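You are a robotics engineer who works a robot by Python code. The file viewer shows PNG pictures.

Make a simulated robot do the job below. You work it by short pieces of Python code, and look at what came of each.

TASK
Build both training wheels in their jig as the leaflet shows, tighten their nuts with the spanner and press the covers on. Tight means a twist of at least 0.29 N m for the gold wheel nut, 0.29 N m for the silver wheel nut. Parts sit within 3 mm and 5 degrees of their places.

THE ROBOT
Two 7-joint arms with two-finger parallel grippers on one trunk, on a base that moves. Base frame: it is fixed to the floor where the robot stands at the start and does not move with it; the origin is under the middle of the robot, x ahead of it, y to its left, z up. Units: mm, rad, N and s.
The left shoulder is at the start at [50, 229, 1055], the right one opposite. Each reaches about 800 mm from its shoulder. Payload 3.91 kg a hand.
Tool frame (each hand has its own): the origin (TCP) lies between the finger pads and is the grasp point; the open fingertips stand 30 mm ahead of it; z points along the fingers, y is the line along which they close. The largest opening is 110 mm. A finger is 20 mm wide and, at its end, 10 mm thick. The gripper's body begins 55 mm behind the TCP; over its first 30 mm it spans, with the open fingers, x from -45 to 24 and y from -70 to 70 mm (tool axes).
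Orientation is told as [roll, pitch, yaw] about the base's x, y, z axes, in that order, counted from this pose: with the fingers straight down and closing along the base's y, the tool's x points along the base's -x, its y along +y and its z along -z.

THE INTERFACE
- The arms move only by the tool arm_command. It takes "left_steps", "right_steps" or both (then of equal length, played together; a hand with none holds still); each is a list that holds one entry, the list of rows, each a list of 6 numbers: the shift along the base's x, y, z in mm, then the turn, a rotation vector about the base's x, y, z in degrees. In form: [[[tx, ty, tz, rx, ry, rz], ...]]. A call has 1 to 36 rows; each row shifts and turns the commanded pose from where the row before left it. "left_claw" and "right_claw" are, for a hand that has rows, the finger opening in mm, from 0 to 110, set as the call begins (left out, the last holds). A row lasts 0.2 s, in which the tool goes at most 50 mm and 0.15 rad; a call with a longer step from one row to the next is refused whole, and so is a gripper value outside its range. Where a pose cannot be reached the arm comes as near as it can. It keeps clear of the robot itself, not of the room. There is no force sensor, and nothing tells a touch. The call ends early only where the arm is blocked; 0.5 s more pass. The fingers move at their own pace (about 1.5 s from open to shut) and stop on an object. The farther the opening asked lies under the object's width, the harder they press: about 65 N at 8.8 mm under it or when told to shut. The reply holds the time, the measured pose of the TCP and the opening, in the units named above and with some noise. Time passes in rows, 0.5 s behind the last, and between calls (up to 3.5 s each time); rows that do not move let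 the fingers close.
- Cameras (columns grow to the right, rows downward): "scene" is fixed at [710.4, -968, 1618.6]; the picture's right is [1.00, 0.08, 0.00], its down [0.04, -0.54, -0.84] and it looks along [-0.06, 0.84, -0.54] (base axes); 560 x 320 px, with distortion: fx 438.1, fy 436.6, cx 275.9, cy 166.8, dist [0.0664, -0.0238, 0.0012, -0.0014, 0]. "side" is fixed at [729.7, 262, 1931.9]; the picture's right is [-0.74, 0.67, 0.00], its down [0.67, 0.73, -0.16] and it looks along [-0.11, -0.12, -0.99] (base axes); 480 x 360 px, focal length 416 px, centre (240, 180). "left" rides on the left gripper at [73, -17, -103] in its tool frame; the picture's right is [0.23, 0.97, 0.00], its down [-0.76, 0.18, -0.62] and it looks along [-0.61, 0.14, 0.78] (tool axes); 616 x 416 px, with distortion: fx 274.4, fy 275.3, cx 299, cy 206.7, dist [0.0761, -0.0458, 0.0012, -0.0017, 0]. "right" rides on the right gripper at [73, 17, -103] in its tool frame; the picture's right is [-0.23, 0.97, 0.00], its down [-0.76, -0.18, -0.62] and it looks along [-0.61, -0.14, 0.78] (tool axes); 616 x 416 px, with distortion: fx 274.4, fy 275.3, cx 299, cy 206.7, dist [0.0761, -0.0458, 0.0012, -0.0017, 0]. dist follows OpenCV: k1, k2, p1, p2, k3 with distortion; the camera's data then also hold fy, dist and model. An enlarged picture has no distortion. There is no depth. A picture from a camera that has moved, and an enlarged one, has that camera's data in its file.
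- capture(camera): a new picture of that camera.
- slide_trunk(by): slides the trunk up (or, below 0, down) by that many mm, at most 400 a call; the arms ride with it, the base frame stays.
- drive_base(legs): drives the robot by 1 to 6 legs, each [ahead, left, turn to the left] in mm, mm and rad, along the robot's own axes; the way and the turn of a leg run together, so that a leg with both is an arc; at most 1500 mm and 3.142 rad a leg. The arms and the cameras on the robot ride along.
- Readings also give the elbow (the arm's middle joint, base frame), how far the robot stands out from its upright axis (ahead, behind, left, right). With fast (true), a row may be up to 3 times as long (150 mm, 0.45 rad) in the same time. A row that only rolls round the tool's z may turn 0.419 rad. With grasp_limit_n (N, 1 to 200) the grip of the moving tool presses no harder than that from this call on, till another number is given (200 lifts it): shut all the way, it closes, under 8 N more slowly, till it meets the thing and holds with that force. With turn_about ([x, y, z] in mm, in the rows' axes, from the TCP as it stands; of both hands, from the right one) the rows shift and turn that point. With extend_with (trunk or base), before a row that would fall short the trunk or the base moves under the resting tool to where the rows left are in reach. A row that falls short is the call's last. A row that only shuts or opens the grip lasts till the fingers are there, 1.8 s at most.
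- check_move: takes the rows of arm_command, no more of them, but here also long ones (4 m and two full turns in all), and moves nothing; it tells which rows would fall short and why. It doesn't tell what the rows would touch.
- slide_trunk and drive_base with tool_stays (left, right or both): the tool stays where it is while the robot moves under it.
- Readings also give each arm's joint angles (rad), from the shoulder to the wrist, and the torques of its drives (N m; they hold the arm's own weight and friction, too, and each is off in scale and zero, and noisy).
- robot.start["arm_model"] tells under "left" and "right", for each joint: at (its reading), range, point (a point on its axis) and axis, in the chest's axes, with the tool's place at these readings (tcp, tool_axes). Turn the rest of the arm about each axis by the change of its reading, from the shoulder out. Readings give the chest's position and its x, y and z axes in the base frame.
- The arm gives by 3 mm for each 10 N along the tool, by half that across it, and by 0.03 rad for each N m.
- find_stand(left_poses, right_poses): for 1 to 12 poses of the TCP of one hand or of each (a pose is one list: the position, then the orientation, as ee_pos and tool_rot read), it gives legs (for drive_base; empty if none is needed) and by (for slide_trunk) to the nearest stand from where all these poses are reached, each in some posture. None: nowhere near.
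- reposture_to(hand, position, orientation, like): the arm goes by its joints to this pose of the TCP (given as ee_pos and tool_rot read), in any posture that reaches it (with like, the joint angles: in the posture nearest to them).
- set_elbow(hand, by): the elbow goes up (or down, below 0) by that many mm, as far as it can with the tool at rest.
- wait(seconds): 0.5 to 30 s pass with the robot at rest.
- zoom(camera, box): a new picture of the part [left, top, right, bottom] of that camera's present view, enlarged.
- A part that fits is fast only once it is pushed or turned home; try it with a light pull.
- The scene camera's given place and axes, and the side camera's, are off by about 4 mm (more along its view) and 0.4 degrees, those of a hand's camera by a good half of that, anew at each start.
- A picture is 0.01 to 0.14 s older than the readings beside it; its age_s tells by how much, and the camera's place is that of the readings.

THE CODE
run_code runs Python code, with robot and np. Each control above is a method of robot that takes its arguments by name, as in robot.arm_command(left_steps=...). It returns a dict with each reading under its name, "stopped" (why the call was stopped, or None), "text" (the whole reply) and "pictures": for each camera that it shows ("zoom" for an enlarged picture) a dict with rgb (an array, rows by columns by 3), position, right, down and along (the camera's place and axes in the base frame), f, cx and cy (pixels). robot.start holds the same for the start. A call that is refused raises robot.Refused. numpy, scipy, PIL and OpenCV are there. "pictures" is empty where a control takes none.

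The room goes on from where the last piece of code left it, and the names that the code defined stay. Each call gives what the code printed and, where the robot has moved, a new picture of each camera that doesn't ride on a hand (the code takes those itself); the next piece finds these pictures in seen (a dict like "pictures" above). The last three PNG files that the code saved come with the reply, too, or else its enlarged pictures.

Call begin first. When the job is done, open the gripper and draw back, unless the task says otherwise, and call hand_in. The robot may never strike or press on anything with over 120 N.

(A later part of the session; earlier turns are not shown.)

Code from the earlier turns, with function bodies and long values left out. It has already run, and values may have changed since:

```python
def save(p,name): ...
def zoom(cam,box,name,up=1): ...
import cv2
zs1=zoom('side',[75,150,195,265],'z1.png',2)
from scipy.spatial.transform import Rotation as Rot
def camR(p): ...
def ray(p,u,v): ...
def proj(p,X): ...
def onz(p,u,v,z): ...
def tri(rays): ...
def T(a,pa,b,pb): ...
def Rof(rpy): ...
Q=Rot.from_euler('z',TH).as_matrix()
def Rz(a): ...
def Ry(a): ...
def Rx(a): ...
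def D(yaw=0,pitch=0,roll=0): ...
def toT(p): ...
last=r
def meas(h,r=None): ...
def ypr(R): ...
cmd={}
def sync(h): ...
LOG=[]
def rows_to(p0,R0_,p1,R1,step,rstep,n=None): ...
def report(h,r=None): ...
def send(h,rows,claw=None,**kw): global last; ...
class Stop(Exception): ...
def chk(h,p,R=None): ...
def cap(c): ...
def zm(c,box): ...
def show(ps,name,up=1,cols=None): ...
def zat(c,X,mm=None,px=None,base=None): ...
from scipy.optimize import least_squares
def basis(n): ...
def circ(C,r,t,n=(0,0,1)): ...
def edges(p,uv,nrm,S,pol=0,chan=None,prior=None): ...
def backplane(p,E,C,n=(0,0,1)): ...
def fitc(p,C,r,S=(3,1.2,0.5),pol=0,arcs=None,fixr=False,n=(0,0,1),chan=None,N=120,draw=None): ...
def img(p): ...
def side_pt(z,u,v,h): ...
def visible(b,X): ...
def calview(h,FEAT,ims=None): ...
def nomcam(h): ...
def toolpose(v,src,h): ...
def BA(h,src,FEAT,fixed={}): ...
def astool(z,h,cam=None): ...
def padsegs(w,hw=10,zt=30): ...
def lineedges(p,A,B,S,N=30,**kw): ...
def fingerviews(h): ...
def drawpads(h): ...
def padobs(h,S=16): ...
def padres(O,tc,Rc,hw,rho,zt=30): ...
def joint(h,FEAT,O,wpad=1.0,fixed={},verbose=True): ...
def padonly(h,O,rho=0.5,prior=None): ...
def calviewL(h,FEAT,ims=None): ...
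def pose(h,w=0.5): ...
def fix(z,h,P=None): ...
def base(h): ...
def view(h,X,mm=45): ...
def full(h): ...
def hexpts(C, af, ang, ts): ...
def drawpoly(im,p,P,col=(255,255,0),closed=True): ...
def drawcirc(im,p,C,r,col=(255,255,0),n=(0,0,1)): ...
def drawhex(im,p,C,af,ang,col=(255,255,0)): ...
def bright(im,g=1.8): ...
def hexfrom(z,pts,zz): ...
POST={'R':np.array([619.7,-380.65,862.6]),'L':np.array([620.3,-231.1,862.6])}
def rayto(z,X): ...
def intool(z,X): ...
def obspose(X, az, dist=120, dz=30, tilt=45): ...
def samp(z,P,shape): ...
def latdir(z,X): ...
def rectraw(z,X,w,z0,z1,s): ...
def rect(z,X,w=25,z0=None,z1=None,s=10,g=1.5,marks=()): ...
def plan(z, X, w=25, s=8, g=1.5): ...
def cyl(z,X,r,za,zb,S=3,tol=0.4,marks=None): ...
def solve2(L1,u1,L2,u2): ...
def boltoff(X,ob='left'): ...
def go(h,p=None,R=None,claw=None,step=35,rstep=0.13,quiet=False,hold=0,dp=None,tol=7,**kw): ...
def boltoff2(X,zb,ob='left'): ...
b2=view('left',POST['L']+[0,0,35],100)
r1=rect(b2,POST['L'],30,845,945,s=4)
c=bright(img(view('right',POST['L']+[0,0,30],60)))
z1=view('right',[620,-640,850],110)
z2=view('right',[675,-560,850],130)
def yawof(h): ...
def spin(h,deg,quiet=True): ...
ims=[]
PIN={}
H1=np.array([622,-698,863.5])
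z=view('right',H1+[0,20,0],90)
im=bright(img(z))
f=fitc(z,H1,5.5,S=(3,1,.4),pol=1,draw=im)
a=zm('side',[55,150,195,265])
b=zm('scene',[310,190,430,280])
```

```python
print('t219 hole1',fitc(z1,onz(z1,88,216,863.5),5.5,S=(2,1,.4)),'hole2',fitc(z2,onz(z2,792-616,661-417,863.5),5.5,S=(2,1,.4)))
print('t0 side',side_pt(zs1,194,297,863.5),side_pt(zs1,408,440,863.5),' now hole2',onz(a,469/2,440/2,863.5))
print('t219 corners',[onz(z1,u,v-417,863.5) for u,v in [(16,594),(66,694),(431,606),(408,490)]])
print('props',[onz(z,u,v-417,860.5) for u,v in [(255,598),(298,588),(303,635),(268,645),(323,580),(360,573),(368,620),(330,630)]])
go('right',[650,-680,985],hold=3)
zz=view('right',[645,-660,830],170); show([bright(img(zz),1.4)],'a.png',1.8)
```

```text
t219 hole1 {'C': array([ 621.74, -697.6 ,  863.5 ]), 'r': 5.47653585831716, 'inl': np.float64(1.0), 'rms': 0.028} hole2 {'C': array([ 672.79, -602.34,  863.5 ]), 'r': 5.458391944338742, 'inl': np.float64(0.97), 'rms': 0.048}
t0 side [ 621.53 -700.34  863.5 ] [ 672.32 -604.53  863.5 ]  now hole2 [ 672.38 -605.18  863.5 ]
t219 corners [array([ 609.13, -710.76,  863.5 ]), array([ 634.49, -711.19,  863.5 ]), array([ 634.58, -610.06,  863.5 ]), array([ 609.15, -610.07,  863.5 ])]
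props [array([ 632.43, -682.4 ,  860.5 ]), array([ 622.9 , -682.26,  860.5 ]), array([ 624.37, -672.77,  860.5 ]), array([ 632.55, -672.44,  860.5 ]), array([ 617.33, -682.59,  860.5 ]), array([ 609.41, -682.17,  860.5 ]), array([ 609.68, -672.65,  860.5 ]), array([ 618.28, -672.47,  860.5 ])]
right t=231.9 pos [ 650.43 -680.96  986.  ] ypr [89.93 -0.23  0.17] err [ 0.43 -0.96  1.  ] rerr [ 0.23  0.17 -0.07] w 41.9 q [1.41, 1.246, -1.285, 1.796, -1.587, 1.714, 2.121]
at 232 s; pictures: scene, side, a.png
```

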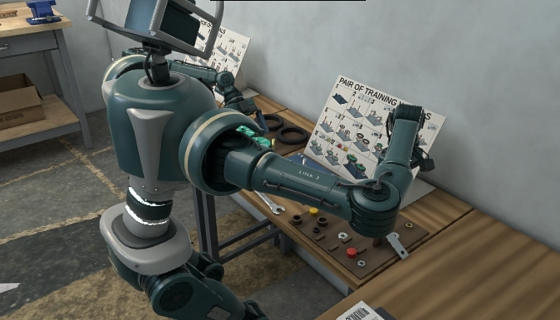

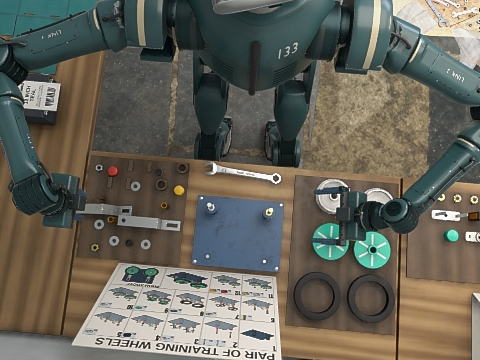

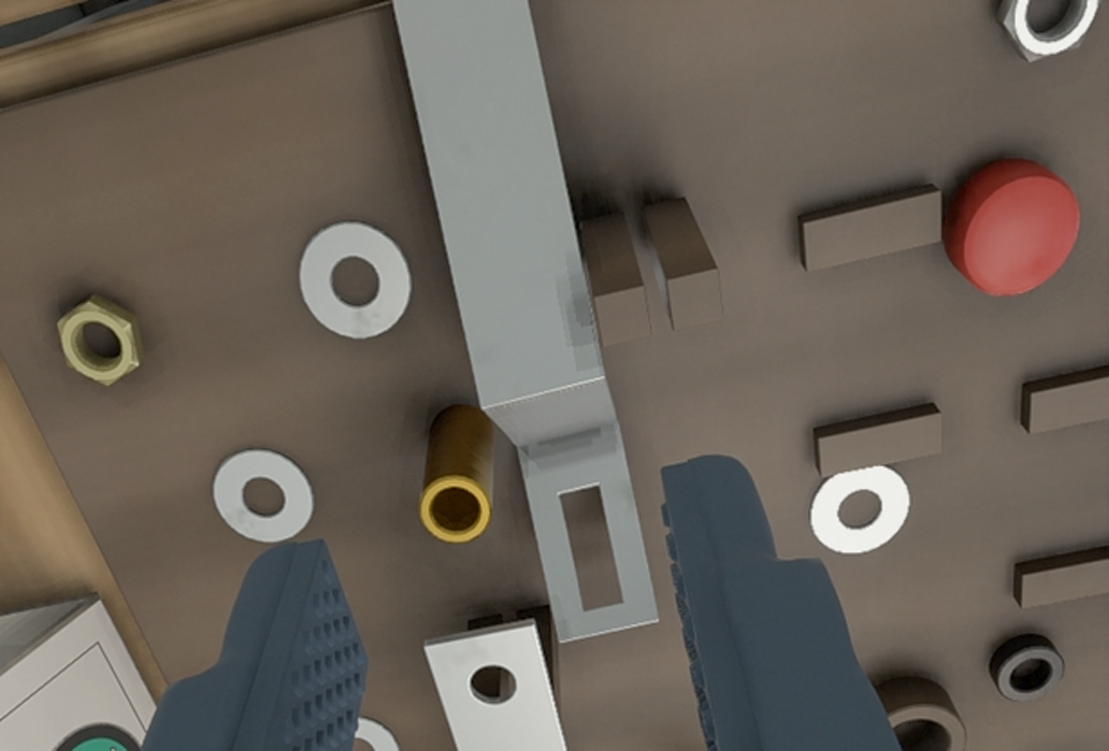

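```python
V1=zz
go('right',[650,-725,950],D(90,29),hold=3)
V2=view('right',[645,-700,830],130)
go('right',[660,-720,950],D(90,0),hold=3)
V3=view('right',[645,-700,830],130)
spin('right',45); go('right',[630,-700,950],D(135,0),hold=3)
V4=view('right',[645,-700,830],130)
show([V2,V3,V4,V1],'a.png')
```

```text
right t=233.4 pos [ 652.28 -725.18  950.4 ] ypr [89.87 29.05  0.29] err [ 2.28 -0.18  0.4 ] rerr [-0.05  0.25 -0.27] w 41.9 q [1.457, 1.173, -1.51, 1.855, -2.023, 1.862, 2.21] 
right t=234.9 pos [ 660.51 -720.66  949.7 ] ypr [89.87 -0.06  0.  ] err [ 0.51 -0.66 -0.3 ] rerr [ 0.06 -0.   -0.13] w 41.9 q [1.401, 1.278, -1.368, 1.688, -1.614, 1.618, 1.983] 
right t=237.2 pos [ 630.5  -701.89  948.8 ] ypr [135.02   0.     0.06] err [ 0.5  -1.89 -1.2 ] rerr [-0.04  0.04  0.02] w 41.9 q [1.365, 1.346, -1.339, 1.847, -1.606, 1.613, 1.288]
at 237 s; pictures: scene, side, a.png
```

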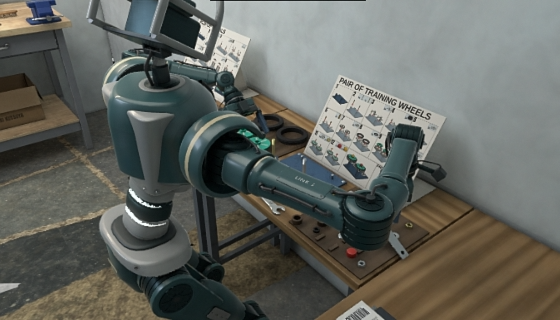

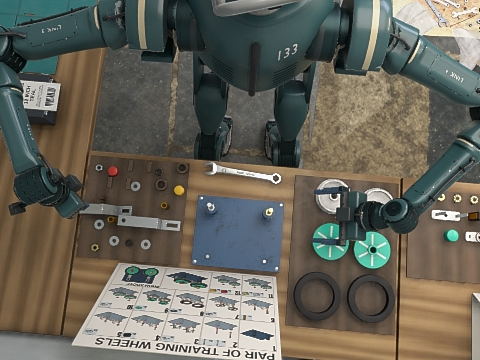

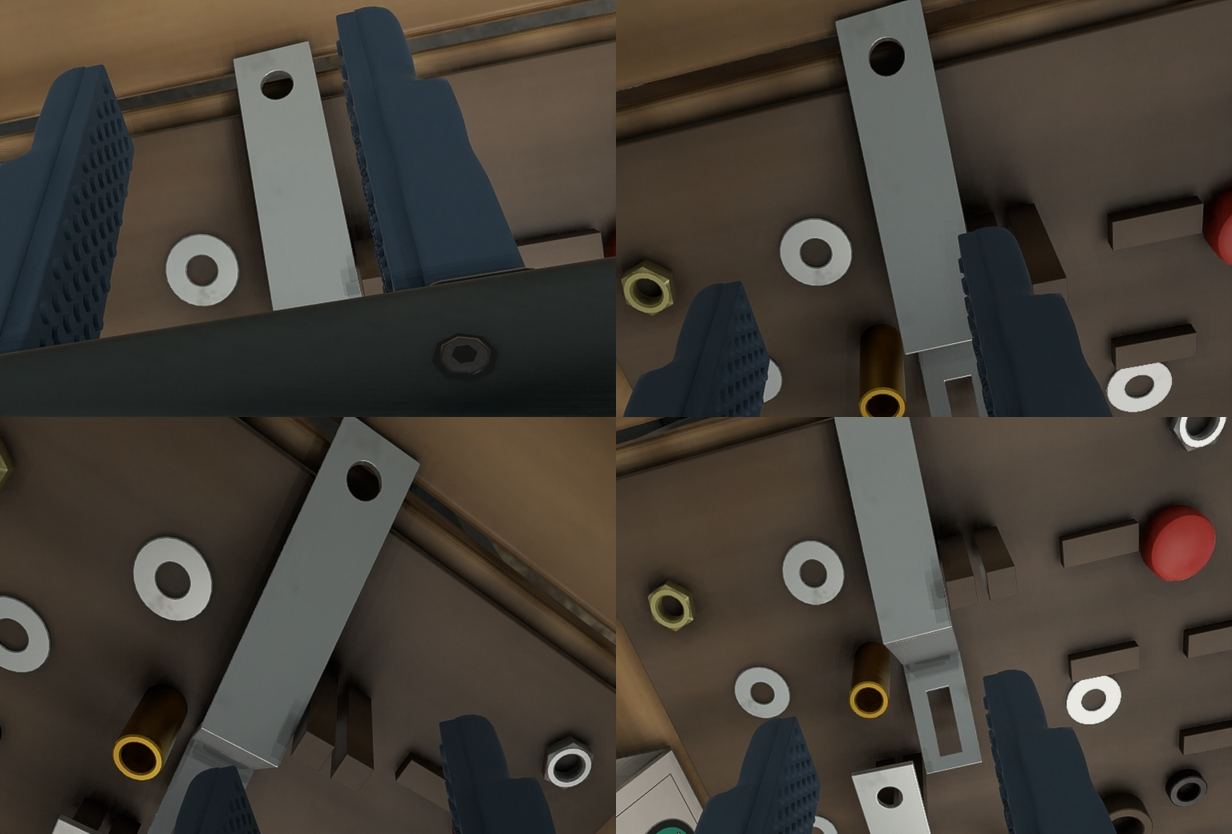

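```python
ob=[('A',V2,234,58),('A',V3,220,21),('B',V2,309,42),('B',V4,419,45),('C',V3,290,354),('C',V4,203,312),('C',V1,267,227),('D',V4,279,350),('D',V1,336,210),('H',V2,277,85),('H',V3,271,56),('H',V4,364,63)]
def bmodel(x):
    R=Rz(x[3])@Ry(x[4])@Rx(x[5]); W,L,e=x[6:9]
    M={'A':[-e,-W/2,0],'B':[-e,W/2,0],'C':[L-e,-W/2,0],'D':[L-e,W/2,0],'H':[0,0,0]}
    return {k:x[:3]+R@np.array(v,float) for k,v in M.items()},R
def f(x):
    M,_=bmodel(x); return np.r_[np.concatenate([proj(z,M[k])[0]-[u,v] for k,z,u,v in ob]),(x[6]-25)*10,x[5]*0.5]
s=least_squares(f,[645,-737,812,90,-29,0,25,100,13]); print(s.x,np.std(s.fun)); M,Rb=bmodel(s.x); print(M)
Hb=s.x[:3]; Rg=D(s.x[3],s.x[4]); g=Hb+Rb[:,0]*44; print(g,Rg[:,2])
spin('right',-45)
go('right',g+Rb[:,2]*75,Rg,claw=38,hold=3)
z=view('right',Hb+Rb[:,0]*25,80); im=bright(img(z),1.4); drawpoly(im,z,[M[k] for k in 'ABDC']); drawcirc(im,z,Hb,5.5,n=Rb[:,2])
print(fitc(z,Hb,5.5,S=(2,1,.4),pol=1,n=Rb[:,2]))
show([im,full('right')],'a.png')
```

```text
[ 648.64 -739.12  808.57   91.81  -34.4    -1.46   25.04  102.72   14.14] 0.9797734353170272
{'A': array([ 661.52, -750.56,  800.85]), 'B': array([ 636.49, -750.99,  800.32]), 'C': array([ 658.85, -665.85,  858.88]), 'D': array([ 633.82, -666.28,  858.36]), 'H': array([ 648.64, -739.12,  808.57])}
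[ 647.5  -702.83  833.43] [-0.02  0.56 -0.83]
right t=239.9 pos [ 647.94 -744.83  895.3 ] ypr [ 91.82 -34.66   0.06] err [1.02 0.4  0.01] rerr [0.26 0.06 0.04] w 37.8 q [1.159, 1.33, -1.342, 1.309, -1.012, 1.445, 1.419] 
{'C': array([ 648.94, -738.16,  809.23]), 'r': 5.185491413929135, 'inl': np.float64(0.77), 'rms': 0.068}
at 240 s; pictures: scene, side, a.png
```

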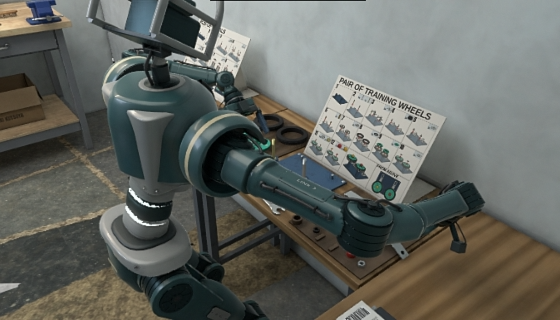

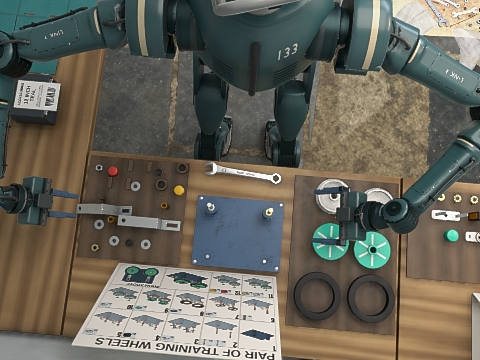

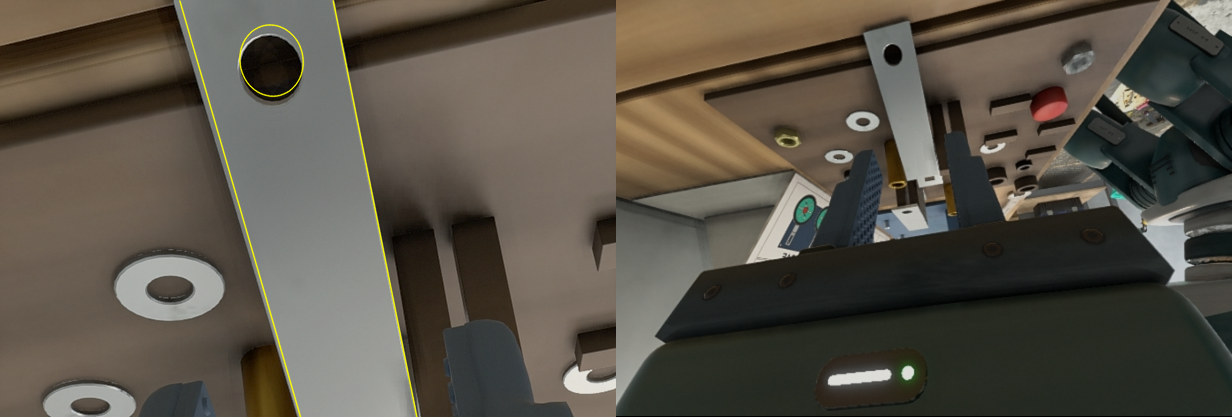

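```python
n_=Rb[:,2]
go('right',g+n_*40+[-0.5,0,0],step=15,hold=2)
z=view('right',Hb+Rb[:,0]*25,80); f=fitc(z,Hb,5.5,S=(2,1,.4),pol=1,n=n_); print(f,intool(z,f['C']))
e=intool(z,f['C'])
go('right',cmd['right'][0]-n_*19+Rg[:,1]*e[1],step=6,hold=2)
z0=full('right')
go('right',claw=0,hold=3,grasp_limit_n=60)
z1=full('right')
go('right',dp=[0.7,0,15],step=3,hold=1)
z2=full('right')
go('right',dp=[0,0,65],step=8,hold=1)
show([z0,z1,z2,full('right')],'a.png')
```

```text
right t=241.0 pos [ 646.73 -726.05  867.2 ] ypr [ 91.76 -34.49   0.06] err [ 0.04 -0.61  0.77] rerr [ 0.09  0.05 -0.02] w 37.8 q [1.105, 1.311, -1.361, 1.351, -1.016, 1.353, 1.429] 
{'C': array([ 648.53, -738.68,  808.87]), 'r': 5.15080027882649, 'inl': np.float64(0.74), 'rms': 0.073} [43.49 -1.45 40.43]
right t=242.3 pos [ 650.73 -715.06  850.3 ] ypr [ 91.76 -34.49   0.06] err [ 2.45 -0.4  -0.45] rerr [ 0.09  0.05 -0.02] w 37.8 q [1.079, 1.288, -1.37, 1.351, -1.019, 1.311, 1.429] 
right t=243.7 pos [ 648.83 -715.49  849.5 ] ypr [ 91.76 -34.49   0.06] err [ 0.55 -0.83 -1.25] rerr [ 0.09  0.05 -0.02] w 24.9 q [1.079, 1.288, -1.368, 1.353, -1.019, 1.311, 1.431] 
right t=245.2 pos [ 650.72 -714.91  866.1 ] ypr [ 92.05 -34.38   0.06] err [ 1.74 -0.26  0.35] rerr [-0.03  0.05  0.27] w 24.9 q [1.103, 1.3, -1.356, 1.372, -1.026, 1.337, 1.459] 
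right t=247.4 pos [ 650.35 -714.58  931.  ] ypr [ 91.93 -34.38   0.06] err [1.37 0.08 0.25] rerr [-0.03  0.05  0.16] w 24.9 q [1.203, 1.347, -1.29, 1.436, -1.037, 1.468, 1.566]
at 247 s; pictures: scene, side, a.png
```

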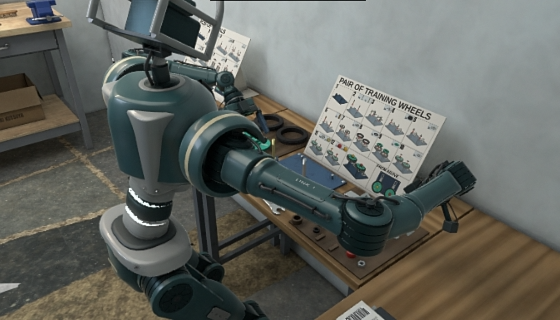

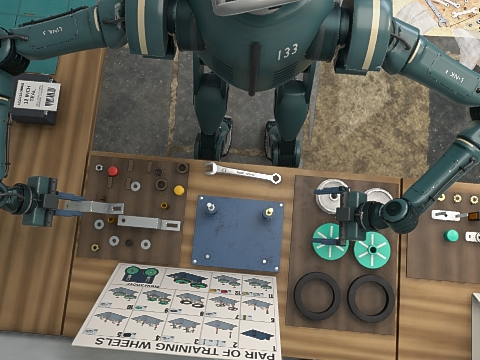

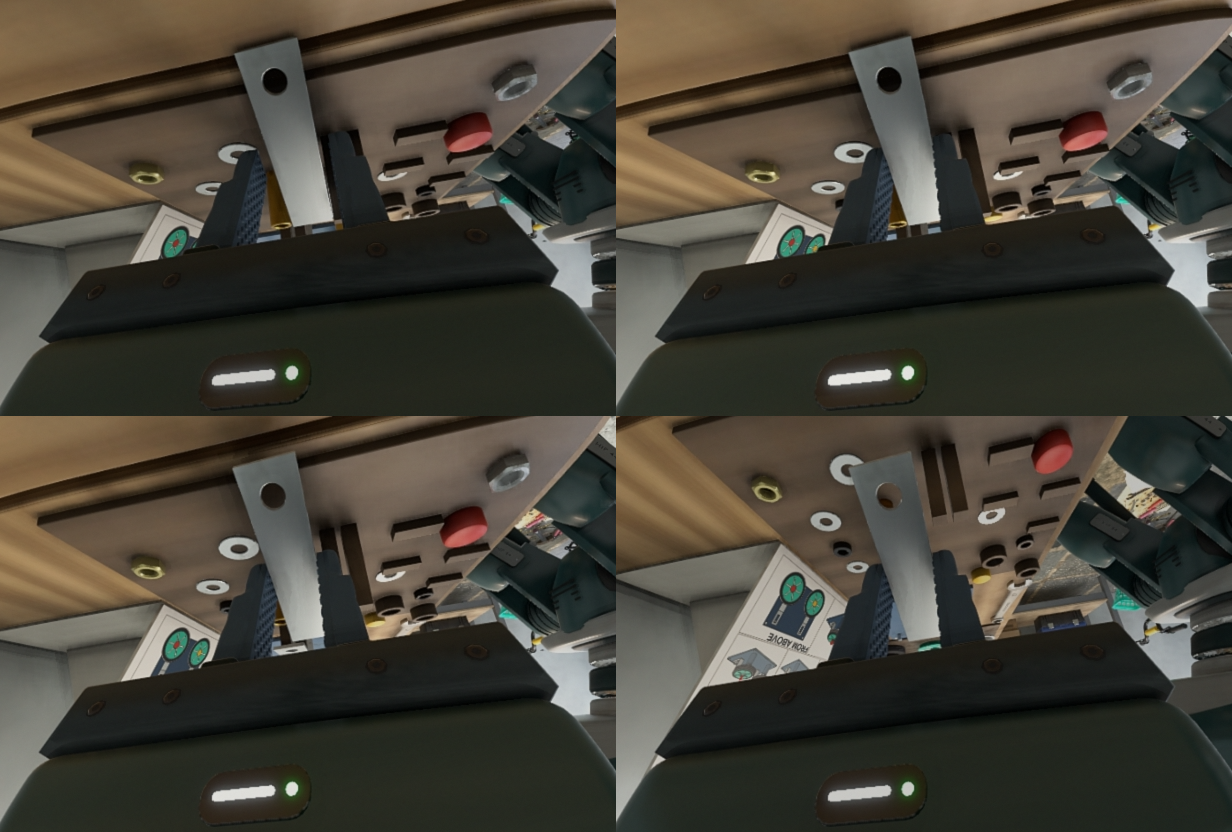

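```python
go('right',[620,-660,1005],D(90),step=20,rstep=0.08,quiet=True)
for k in range(3): spin('right',90)
go('right',[663.5,-400,1000],D(0),step=25,quiet=True)
go('right',[663.5,-231,1000],D(0),step=25,quiet=True)
go('right',[663.5,-231,968],D(0),step=10,hold=3)
BT={k:POST[k]*[1,1,0]+[0,0,932.8] for k in 'LR'}
a=view('right',BT['L']+[0,0,10],45); b=view('left',BT['L']+[40,0,-25],170)
show([bright(img(a),1.4),rect(b,BT['L']+[60,0,0],95,860,960,s=3.2),full('left'),full('right')],'a.png')
```

```text
right t=260.0 pos [ 664.73 -230.31  966.5 ] ypr [-0.2  -0.11  0.29] err [ 1.23  0.69 -1.5 ] rerr [ 0.29 -0.12 -0.2 ] w 24.9 q [1.524, 0.03, -1.475, 1.375, -1.635, 1.651, -1.791]
at 260 s; pictures: scene, side, a.png
```

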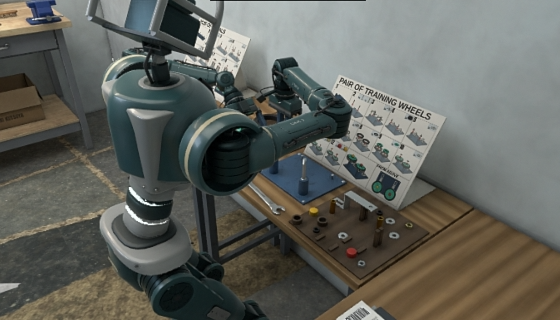

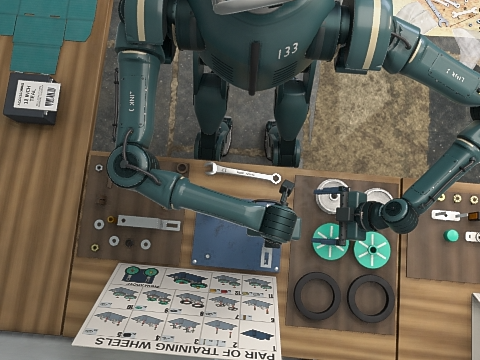

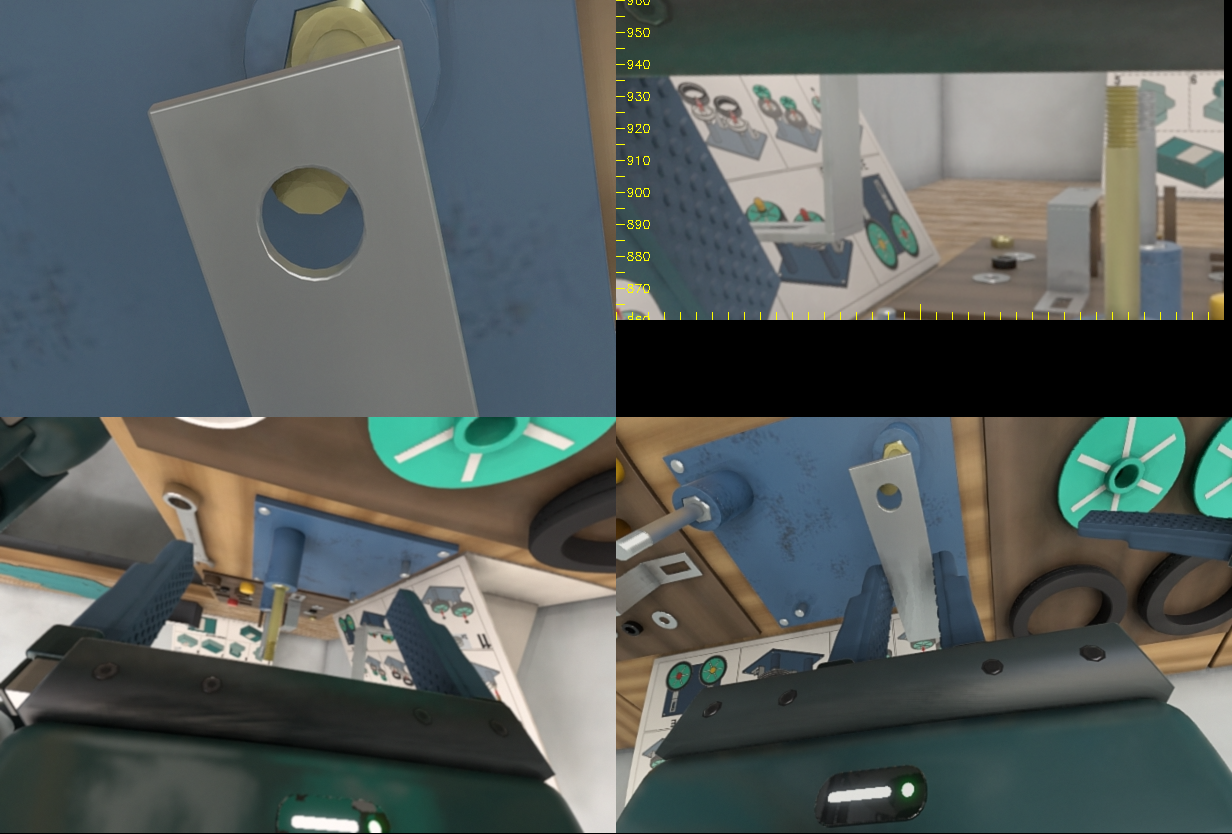

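```python
go('left',dp=[20,0,35],hold=3,quiet=True)
b=view('left',BT['L']+[40,0,-5],120)
def vplane(z,X,dirn,u0,u1,z0,z1,s=5,g=1.4):
    us=u0+(np.arange(int((u1-u0)*s))+.5)/s; vs=z1-(np.arange(int((z1-z0)*s))+.5)/s; U,V=np.meshgrid(us,vs)
    P=np.array([X[0],X[1],0.])+U.reshape(-1,1)*np.array(dirn,float)+V.reshape(-1,1)*np.array([0,0,1.])
    im=np.ascontiguousarray(bright(samp(z,P,U.shape),g))
    for k in range(int(np.ceil(z0/10))*10,int(z1)+1,10):
        y=int((z1-k)*s); cv2.line(im,(0,y),(8,y),(255,255,0),1); cv2.putText(im,str(k),(10,y+4),cv2.FONT_HERSHEY_SIMPLEX,0.4,(255,255,0),1)
    return im
r1=vplane(b,BT['L']+[0,12.5,0],[1,0,0],-25,125,875,965,s=6)
a=view('right',BT['L']+[12,0,13],60)
f=fitc(a,np.array([620,-231,946.]),5.5,S=(2,1,.3),draw=None); print(f,intool(a,f['C']))
show([r1,plan(a,f['C'],27,10)],'a.png')
```

```text
{'C': array([ 621.59, -230.61,  946.  ]), 'r': 5.497072398068878, 'inl': np.float64(0.92), 'rms': 0.048} [42.59 -0.14 21.35]
at 261 s; pictures: scene, side, a.png
```

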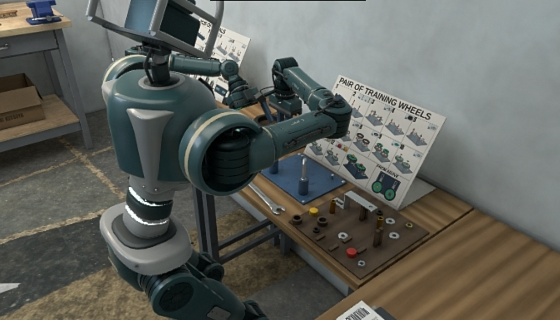

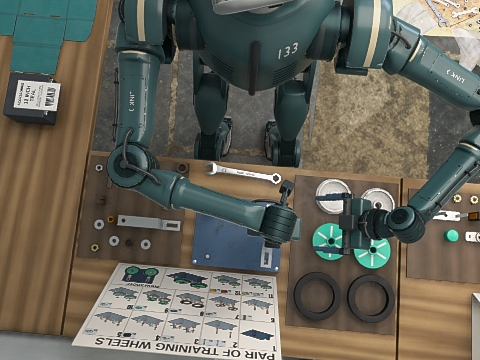

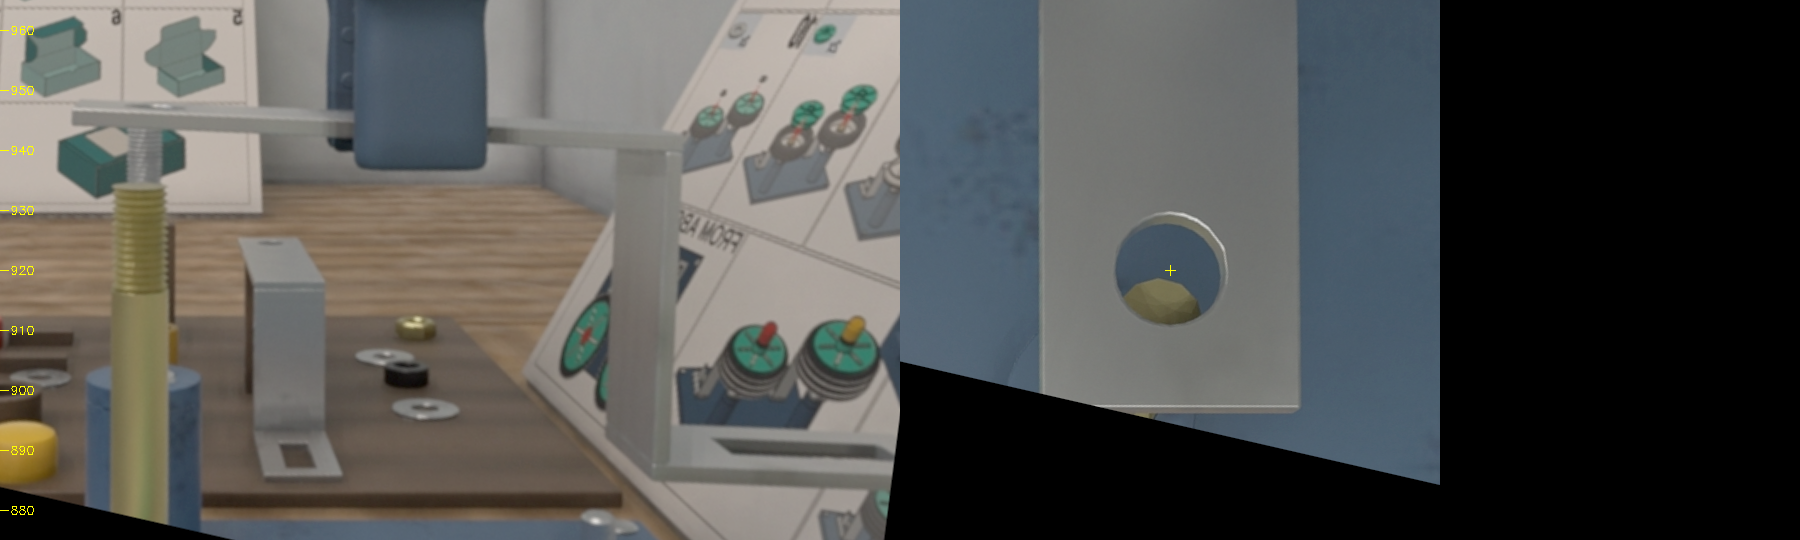

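```python
def about(h,X,Rd,dp=(0,0,0),**kw):
    p,R=cmd[h]; X=np.array(X,float); return go(h,X+Rd@(p-X)+np.array(dp,float),Rd@R,**kw)
HT=np.array([42.6,-0.1,21.2])
def brkoff(nm,HT,pic=True):
    p,R=pose('right'); Hw=p+R@HT
    a=view('right',Hw,35); im=bright(img(a),1.4)
    f=fitc(a,Hw,5.5,S=(1.5,0.7,.3),arcs=[(100,260)],fixr=True,draw=im)
    # bolt top, seen through the hole
    best=None
    for dx in (-1.5,0,1.5):
        g_=fitc(a,np.r_[f['C'][:2]+[dx,0],BT[nm][2]],4.92,S=(1.2,0.6,.3),arcs=[(-60,60)],fixr=True,chan=[1,0,-1] if nm=='L' else None,pol=-1)
        if g_ and (best is None or g_['inl']>best['inl']): best=g_
    drawcirc(im,a,best['C'],4.92,(255,0,255))
    o=(f['C']-best['C'])[:2]; print(f,best,'offset',o,'gap',Hw[2]-2.5-BT[nm][2])
    return o,im
about('right',[621.6,-230.6,946],Ry(-2.3),dp=[-2.7,-0.3,-7],step=4,hold=3)
o,im=brkoff('L',HT)
b=view('left',BT['L']+[40,0,-5],120)
show([vplane(b,BT['L']+[0,12.5,0],[1,0,0],-25,100,875,955,s=5),im],'a.png')
```

```text
right t=262.2 pos [ 662.26 -230.63  961.3 ] ypr [-0.2  -2.23  0.17] err [ 2.38  0.67 -1.36] rerr [ 0.17  0.07 -0.19] w 24.9 q [1.52, 0.042, -1.492, 1.422, -1.669, 1.63, -1.756] 
{'C': array([ 620.49, -230.56,  938.45]), 'r': 5.5, 'inl': np.float64(0.89), 'rms': 0.037} {'C': array([ 620.07, -230.46,  932.8 ]), 'r': 4.92, 'inl': np.float64(1.0), 'rms': 0.049} offset [ 0.42 -0.1 ] gap 3.154937245392375
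at 262 s; pictures: scene, side, a.png
```

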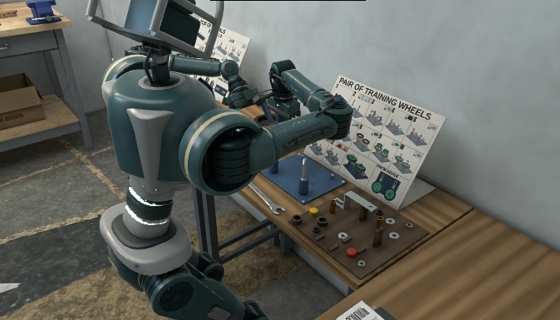

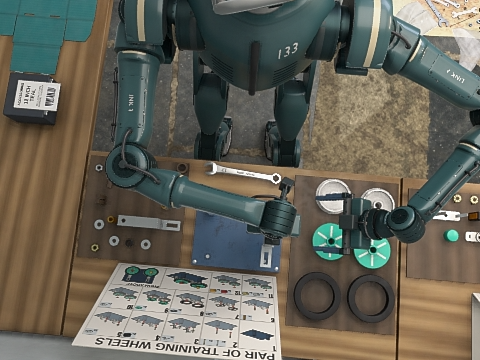

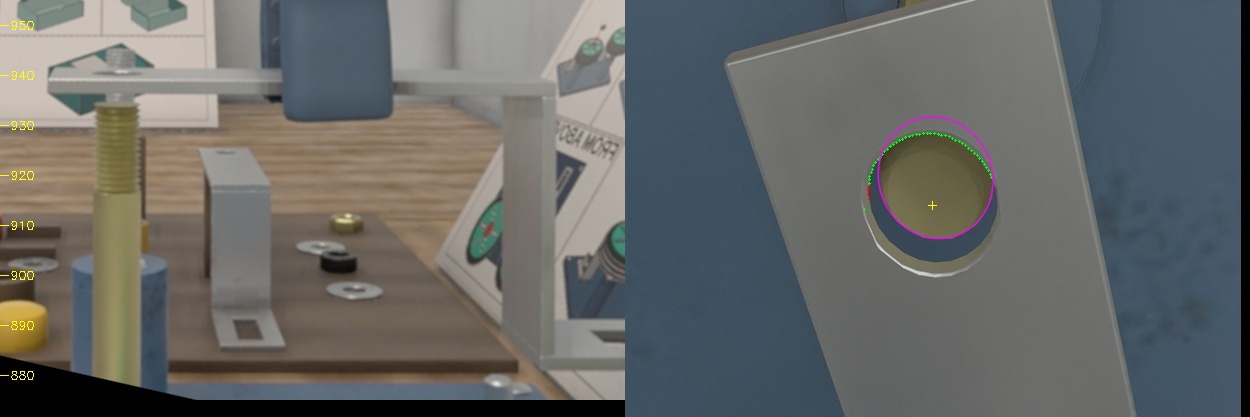

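```python
go('right',dp=[-0.4,0.1,-1.5],hold=2)
o,im=brkoff('L',HT)
if np.abs(o).max()>0.3:
    go('right',dp=[-o[0],-o[1],0],hold=2); o,im=brkoff('L',HT)
go('right',dp=[0,0,-6],step=1.2,hold=2)
p,R=pose('right'); a=view('right',p+R@HT,35)
b=view('left',BT['L']+[40,0,-5],120)
show([vplane(b,BT['L']+[0,12.5,0],[1,0,0],-25,100,875,955,s=5),bright(img(a),1.4)],'a.png')
```

```text
right t=262.9 pos [ 661.58 -231.08  961.  ] ypr [-0.2  -2.23  0.17] err [ 2.09  0.12 -0.16] rerr [ 0.17  0.07 -0.19] w 24.9 q [1.518, 0.04, -1.494, 1.424, -1.67, 1.628, -1.754] 
{'C': array([ 618.76, -231.15,  938.22]), 'r': 5.5, 'inl': np.float64(0.89), 'rms': 0.04} {'C': array([ 619.4 , -231.74,  932.8 ]), 'r': 4.92, 'inl': np.float64(1.0), 'rms': 0.048} offset [-0.64  0.59] gap 2.9177685074180317
right t=263.6 pos [ 660.95 -231.46  961.4 ] ypr [-0.2  -2.23  0.17] err [0.83 0.33 0.24] rerr [ 0.17  0.07 -0.19] w 24.9 q [1.52, 0.042, -1.492, 1.422, -1.67, 1.63, -1.758] 
{'C': array([ 618.77, -231.63,  938.42]), 'r': 5.5, 'inl': np.float64(0.89), 'rms': 0.037} {'C': array([ 618.52, -231.63,  932.8 ]), 'r': 4.92, 'inl': np.float64(1.0), 'rms': 0.048} offset [ 0.25 -0.  ] gap 3.1177685074179635
right t=265.1 pos [ 662.47 -230.55  954.7 ] ypr [-0.2  -2.23  0.17] err [ 2.35  1.24 -0.46] rerr [ 0.17  0.07 -0.19] w 24.9 q [1.51, 0.042, -1.501, 1.422, -1.677, 1.62, -1.758]
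at 265 s; pictures: scene, side, a.png
```

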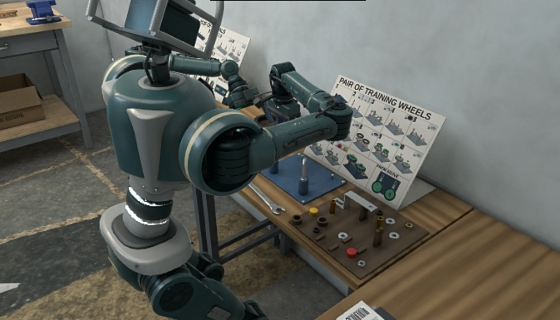

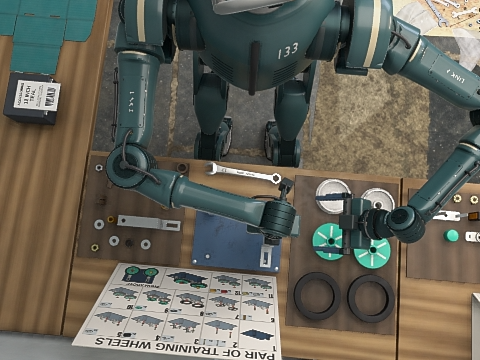

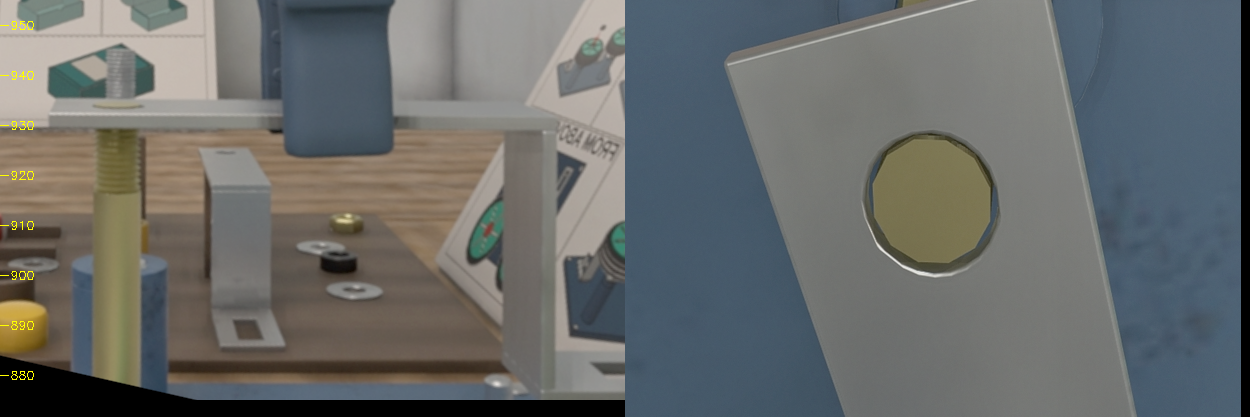

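```python
go('right',dp=[0,0,-20],step=2.5,hold=1)
go('right',dp=[0,0,-27],step=3,hold=2)
def linefit(z,A,B,S=1.5,**kw):
    A=np.array(A,float);B=np.array(B,float); sc=z['f']/(((A+B)/2-z['position'])@z['along'])
    E,b,ok=lineedges(z,A,B,S*sc,N=40,**kw); X=backplane(z,E[ok],A); t=(B-A)/np.linalg.norm(B-A); nn=np.array([-t[1],t[0],0])
    x=(X-A)@t;y=(X-A)@nn; s=least_squares(lambda q:q[0]+q[1]*x-y,[np.median(y),0],loss='cauchy',f_scale=0.05)
    return round(s.x[0],2),round(np.degrees(s.x[1]+np.arctan2(t[1],t[0])),2),round(np.median(np.abs(s.fun)),3)
p,R=pose('right'); Hw=p+R@HT; print(Hw)
a=view('right',Hw+[15,0,0],70)
for sy in (-12.5,12.5): print(linefit(a,Hw+[-10,sy,0],Hw+[28,sy,0]))
sd=zm('side',[235,232,295,277]); sd['position']=sd['position']+[0.3,2.6,0]
b=view('left',[730,-231,830],70)
show([plan(sd,[746,-231,825],30,7),bright(img(a),1.4),rect(b,PIN['L'],40,800,850,s=7)],'a.png',cols=3)
```

```text
right t=267.0 pos [ 661.44 -231.23  934.9 ] ypr [-0.2  -2.23  0.17] err [ 1.31  0.56 -0.26] rerr [ 0.17  0.07 -0.19] w 24.9 q [1.48, 0.045, -1.527, 1.422, -1.703, 1.588, -1.758] 
right t=270.0 pos [ 661.5  -231.01  908.  ] ypr [-0.2  -2.23  0.17] err [ 1.38  0.77 -0.16] rerr [ 0.17  0.07 -0.19] w 24.9 q [1.44, 0.044, -1.56, 1.412, -1.738, 1.545, -1.763] 
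[ 619.08 -231.37  885.22]
(np.float64(-0.39), np.float64(-0.3), np.float64(0.014))
(np.float64(0.54), np.float64(-0.01), np.float64(0.009))
at 270 s; pictures: scene, side, a.png
```

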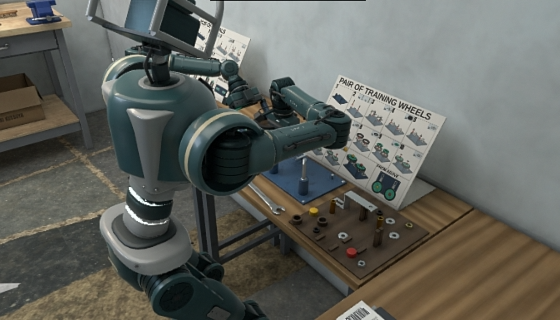

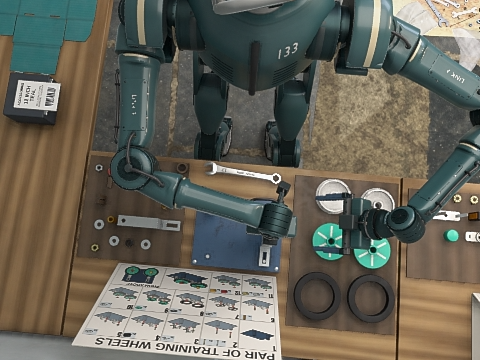

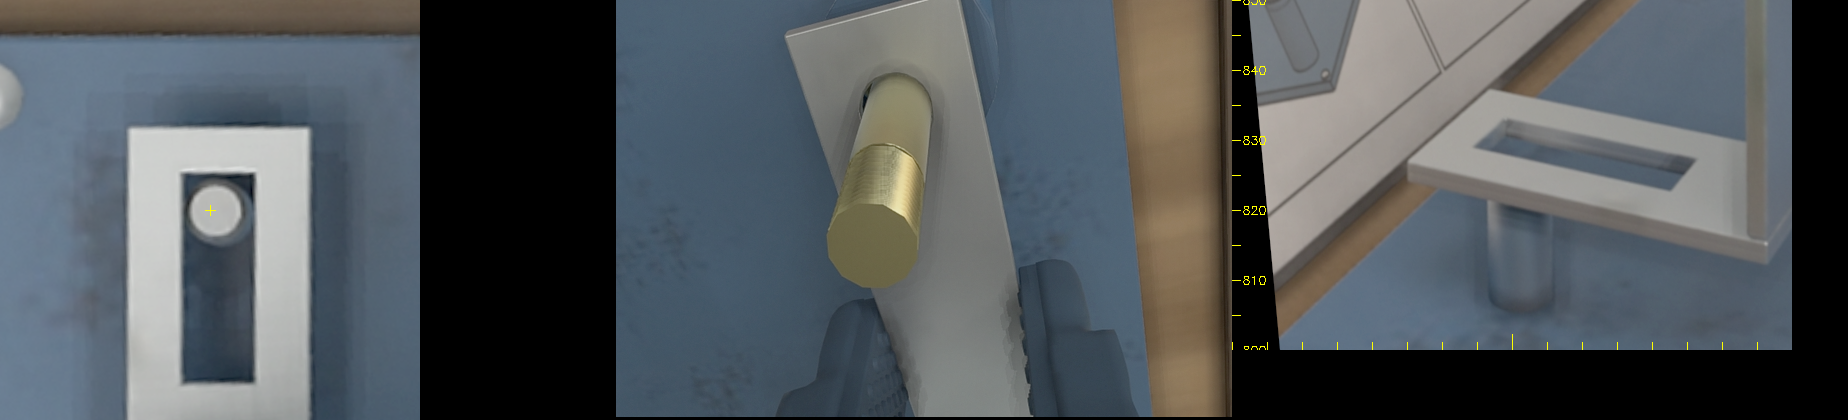

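```python
about('right',Hw,Rz(0.2),hold=1)
go('right',dp=[0,0,-9],step=1.5,hold=2)
b1=view('left',[730,-231,830],70)
go('right',dp=[0,0,-11],step=2,hold=2)
b=view('left',[680,-231,840],150)
sd=zm('side',[235,232,295,277]); sd['position']=sd['position']+[0.3,2.6,0]
show([rect(b1,PIN['L'],35,800,850,s=6),vplane(b,BT['L']+[0,12.5,0],[1,0,0],-25,145,795,890,s=4)],'a.png')
```

```text
right t=270.5 pos [ 661.64 -230.87  908.1 ] ypr [ 0.26 -2.06  0.11] err [ 1.51  0.78 -0.06] rerr [0.11 0.24 0.06] w 24.9 q [1.44, 0.044, -1.56, 1.41, -1.737, 1.545, -1.772] 
right t=272.2 pos [ 662.96 -230.46  898.7 ] ypr [ 0.26 -2.06  0.11] err [ 2.84  1.19 -0.46] rerr [0.11 0.24 0.06] w 24.9 q [1.426, 0.042, -1.571, 1.403, -1.749, 1.531, -1.773] 
right t=273.9 pos [ 662.38 -231.68  889.1 ] ypr [ 0.26 -2.29  0.17] err [ 2.25 -0.04  0.94] rerr [0.17 0.01 0.06] w 24.9 q [1.41, 0.04, -1.587, 1.398, -1.765, 1.513, -1.775]
at 274 s; pictures: scene, side, a.png
```

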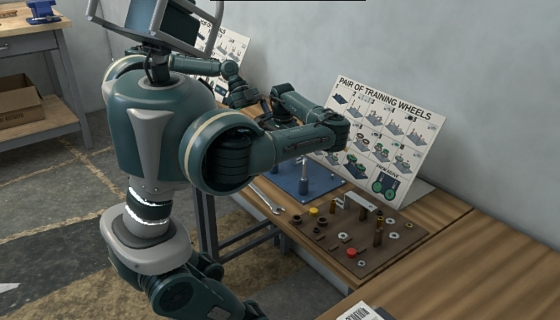

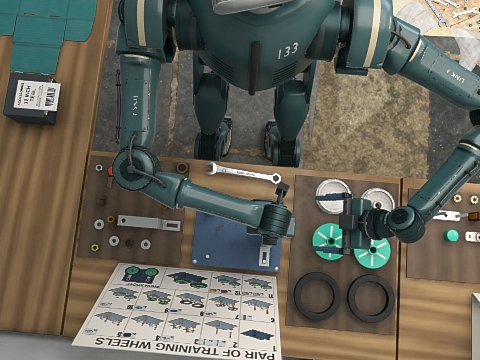

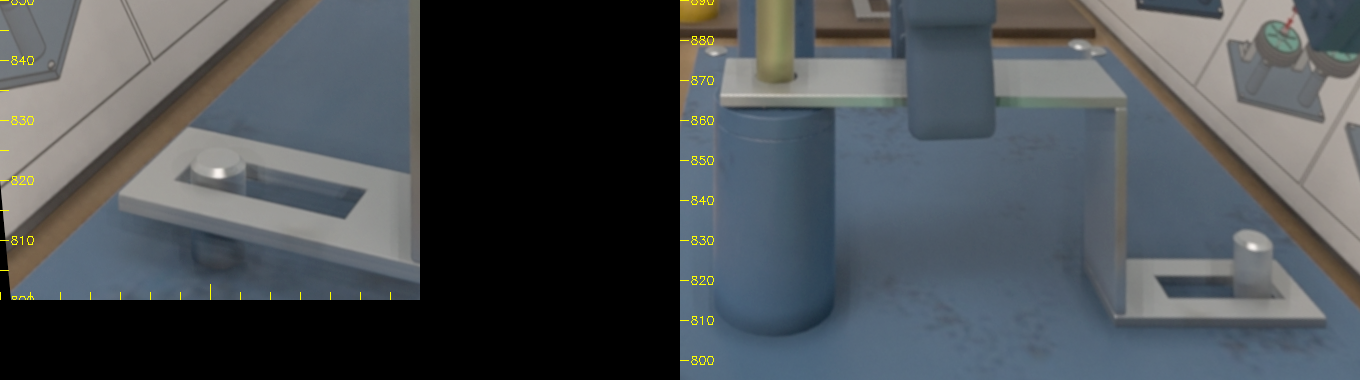

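```python
go('right',dp=[0,0,-2],step=1,hold=1)
go('right',claw=42,hold=2,quiet=True)
go('right',dp=[3,0,100],step=20,quiet=True,hold=1)
b=view('left',[680,-231,840],150); r1=vplane(b,BT['L']+[0,13,0],[1,0,0],-25,145,795,890,s=3.6)
go('right',[665,-420,1000],D(0),quiet=True)
go('right',[660,-560,970],D(0),quiet=True)
spin('right',-270)
H2=np.array([672.8,-602.3,865.]); 
go('right',[672.8,-549,930],hold=3)
z=view('right',H2+[0,25,0],80); im=bright(img(z),1.4); f=fitc(z,H2,5.5,S=(3,1,.4),pol=1,draw=im); print(f)
if f:
    for sx in (-13,13): print(linefit(z,f['C']+[sx,-10,0],f['C']+[sx,35,0]))
show([r1,im,full('right')],'a.png')
```

```text
right t=274.6 pos [ 662.45 -231.61  888.9 ] ypr [ 0.32 -2.52 -0.06] err [2.32 0.03 2.74] rerr [-0.06 -0.22  0.11] w 24.9 q [1.41, 0.038, -1.588, 1.396, -1.766, 1.511, -1.773] 
right t=284.9 pos [ 676.02 -548.67  930.  ] ypr [90.04 -0.11  0.11] err [3.22 0.33 0.  ] rerr [0.11 0.11 0.04] w 41.9 q [1.347, 0.93, -1.377, 1.812, -1.695, 1.616, 2.443] 
{'C': array([ 673.32, -601.7 ,  865.  ]), 'r': 5.219089128990179, 'inl': np.float64(0.82), 'rms': 0.052}
(np.float64(-0.46), np.float64(90.19), np.float64(0.014))
(np.float64(-0.02), np.float64(90.18), np.float64(0.009))
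at 285 s; pictures: scene, side, a.png
```

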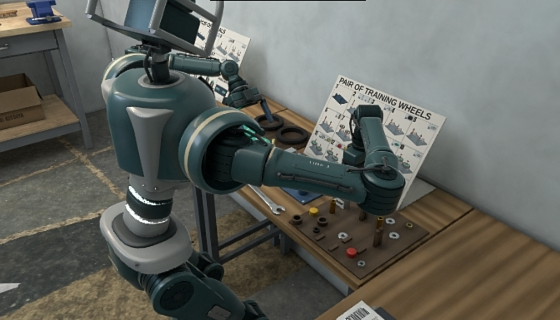

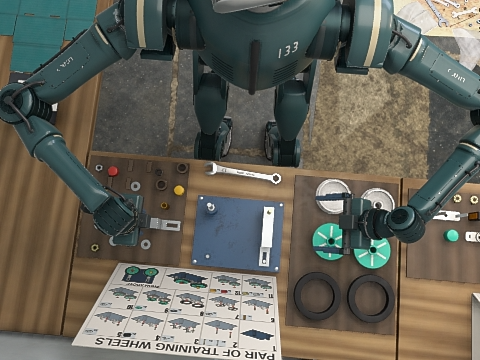

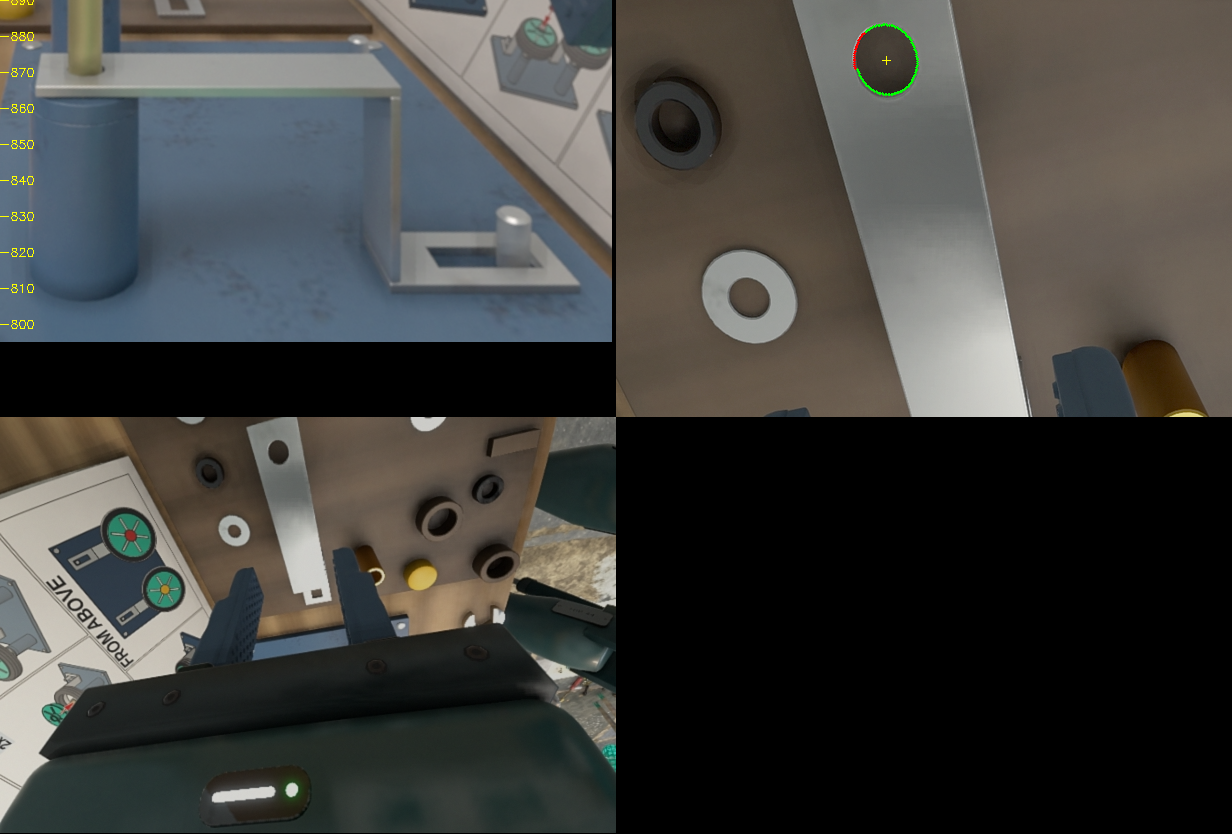

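```python
def adj(h,g=0.6):
    p,R=meas(h); cmd[h]=(cmd[h][0]+g*(p-cmd[h][0]),cmd[h][1])
adj('right')
go('right',[673.3,-554,886],D(90.2),step=12,hold=3)
z=view('right',H2+[0,25,0],80); f=fitc(z,H2,5.3,S=(3,1,.4),pol=1); e=intool(z,f['C']); print(f,e)
go('right',dp=cmd['right'][1][:,1]*e[1],hold=1)
go('right',claw=0,hold=3,grasp_limit_n=65)
go('right',dp=[0,0,12],step=3,quiet=True)
go('right',dp=[0,0,60],step=12,quiet=True)
go('right',[620,-620,1005],D(90),step=20,quiet=True)
for k in range(3): spin('right',90)
go('right',[668,-380.7,1000],D(0),step=25,quiet=True)
go('right',[668,-380.7,966],D(0),step=10,hold=3); adj('right')
p,R=pose('right'); Hw=p+R@np.array([47.7,0,21])
a=view('right',Hw+[15,0,0],70); f=fitc(a,Hw,5.5,S=(2,1,.3)); print(f,intool(a,f['C']))
for sy in (-13,13): print(linefit(a,f['C']+[-10,sy,0],f['C']+[28,sy,0]))
b=view('left',BT['R']+[40,0,-5],120)
show([vplane(b,BT['R']+[0,13,0],[1,0,0],-25,100,875,955,s=5),bright(img(a),1.4)],'a.png')
```

```text
right t=286.4 pos [ 674.24 -555.18  886.2 ] ypr [90.04 -0.11 -0.  ] err [ 0.94 -1.18  0.2 ] rerr [ 0.11  0.   -0.16] w 41.9 q [1.267, 0.935, -1.408, 1.792, -1.763, 1.527, 2.426] 
{'C': array([ 672.72, -602.76,  865.  ]), 'r': 5.110031969078583, 'inl': np.float64(0.83), 'rms': 0.061} [48.19  1.14 21.04]
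right t=286.9 pos [ 671.89 -554.79  886.3 ] ypr [90.04 -0.11 -0.  ] err [-0.27 -0.78  0.3 ] rerr [ 0.11  0.   -0.16] w 41.9 q [1.265, 0.939, -1.408, 1.799, -1.763, 1.527, 2.428] 
right t=288.3 pos [ 671.96 -554.86  886.2 ] ypr [89.93 -0.11  0.  ] err [-0.2  -0.85  0.2 ] rerr [ 0.11  0.   -0.27] w 25.2 q [1.265, 0.939, -1.408, 1.799, -1.763, 1.527, 2.428] 
right t=300.9 pos [ 668.79 -381.31  966.8 ] ypr [ 0.32 -0.17  0.29] err [ 0.79 -0.61  0.8 ] rerr [ 0.29 -0.17  0.32] w 25.2 q [1.47, 0.489, -1.403, 1.731, -1.639, 1.698, -1.906] 
{'C': array([ 620.99, -380.99,  945.55]), 'r': 5.443162376583801, 'inl': np.float64(0.83), 'rms': 0.047} [47.68  0.3  21.  ]
(np.float64(0.34), np.float64(-0.11), np.float64(0.043))
(np.float64(-0.28), np.float64(0.31), np.float64(0.02))
at 301 s; pictures: scene, side, a.png
```

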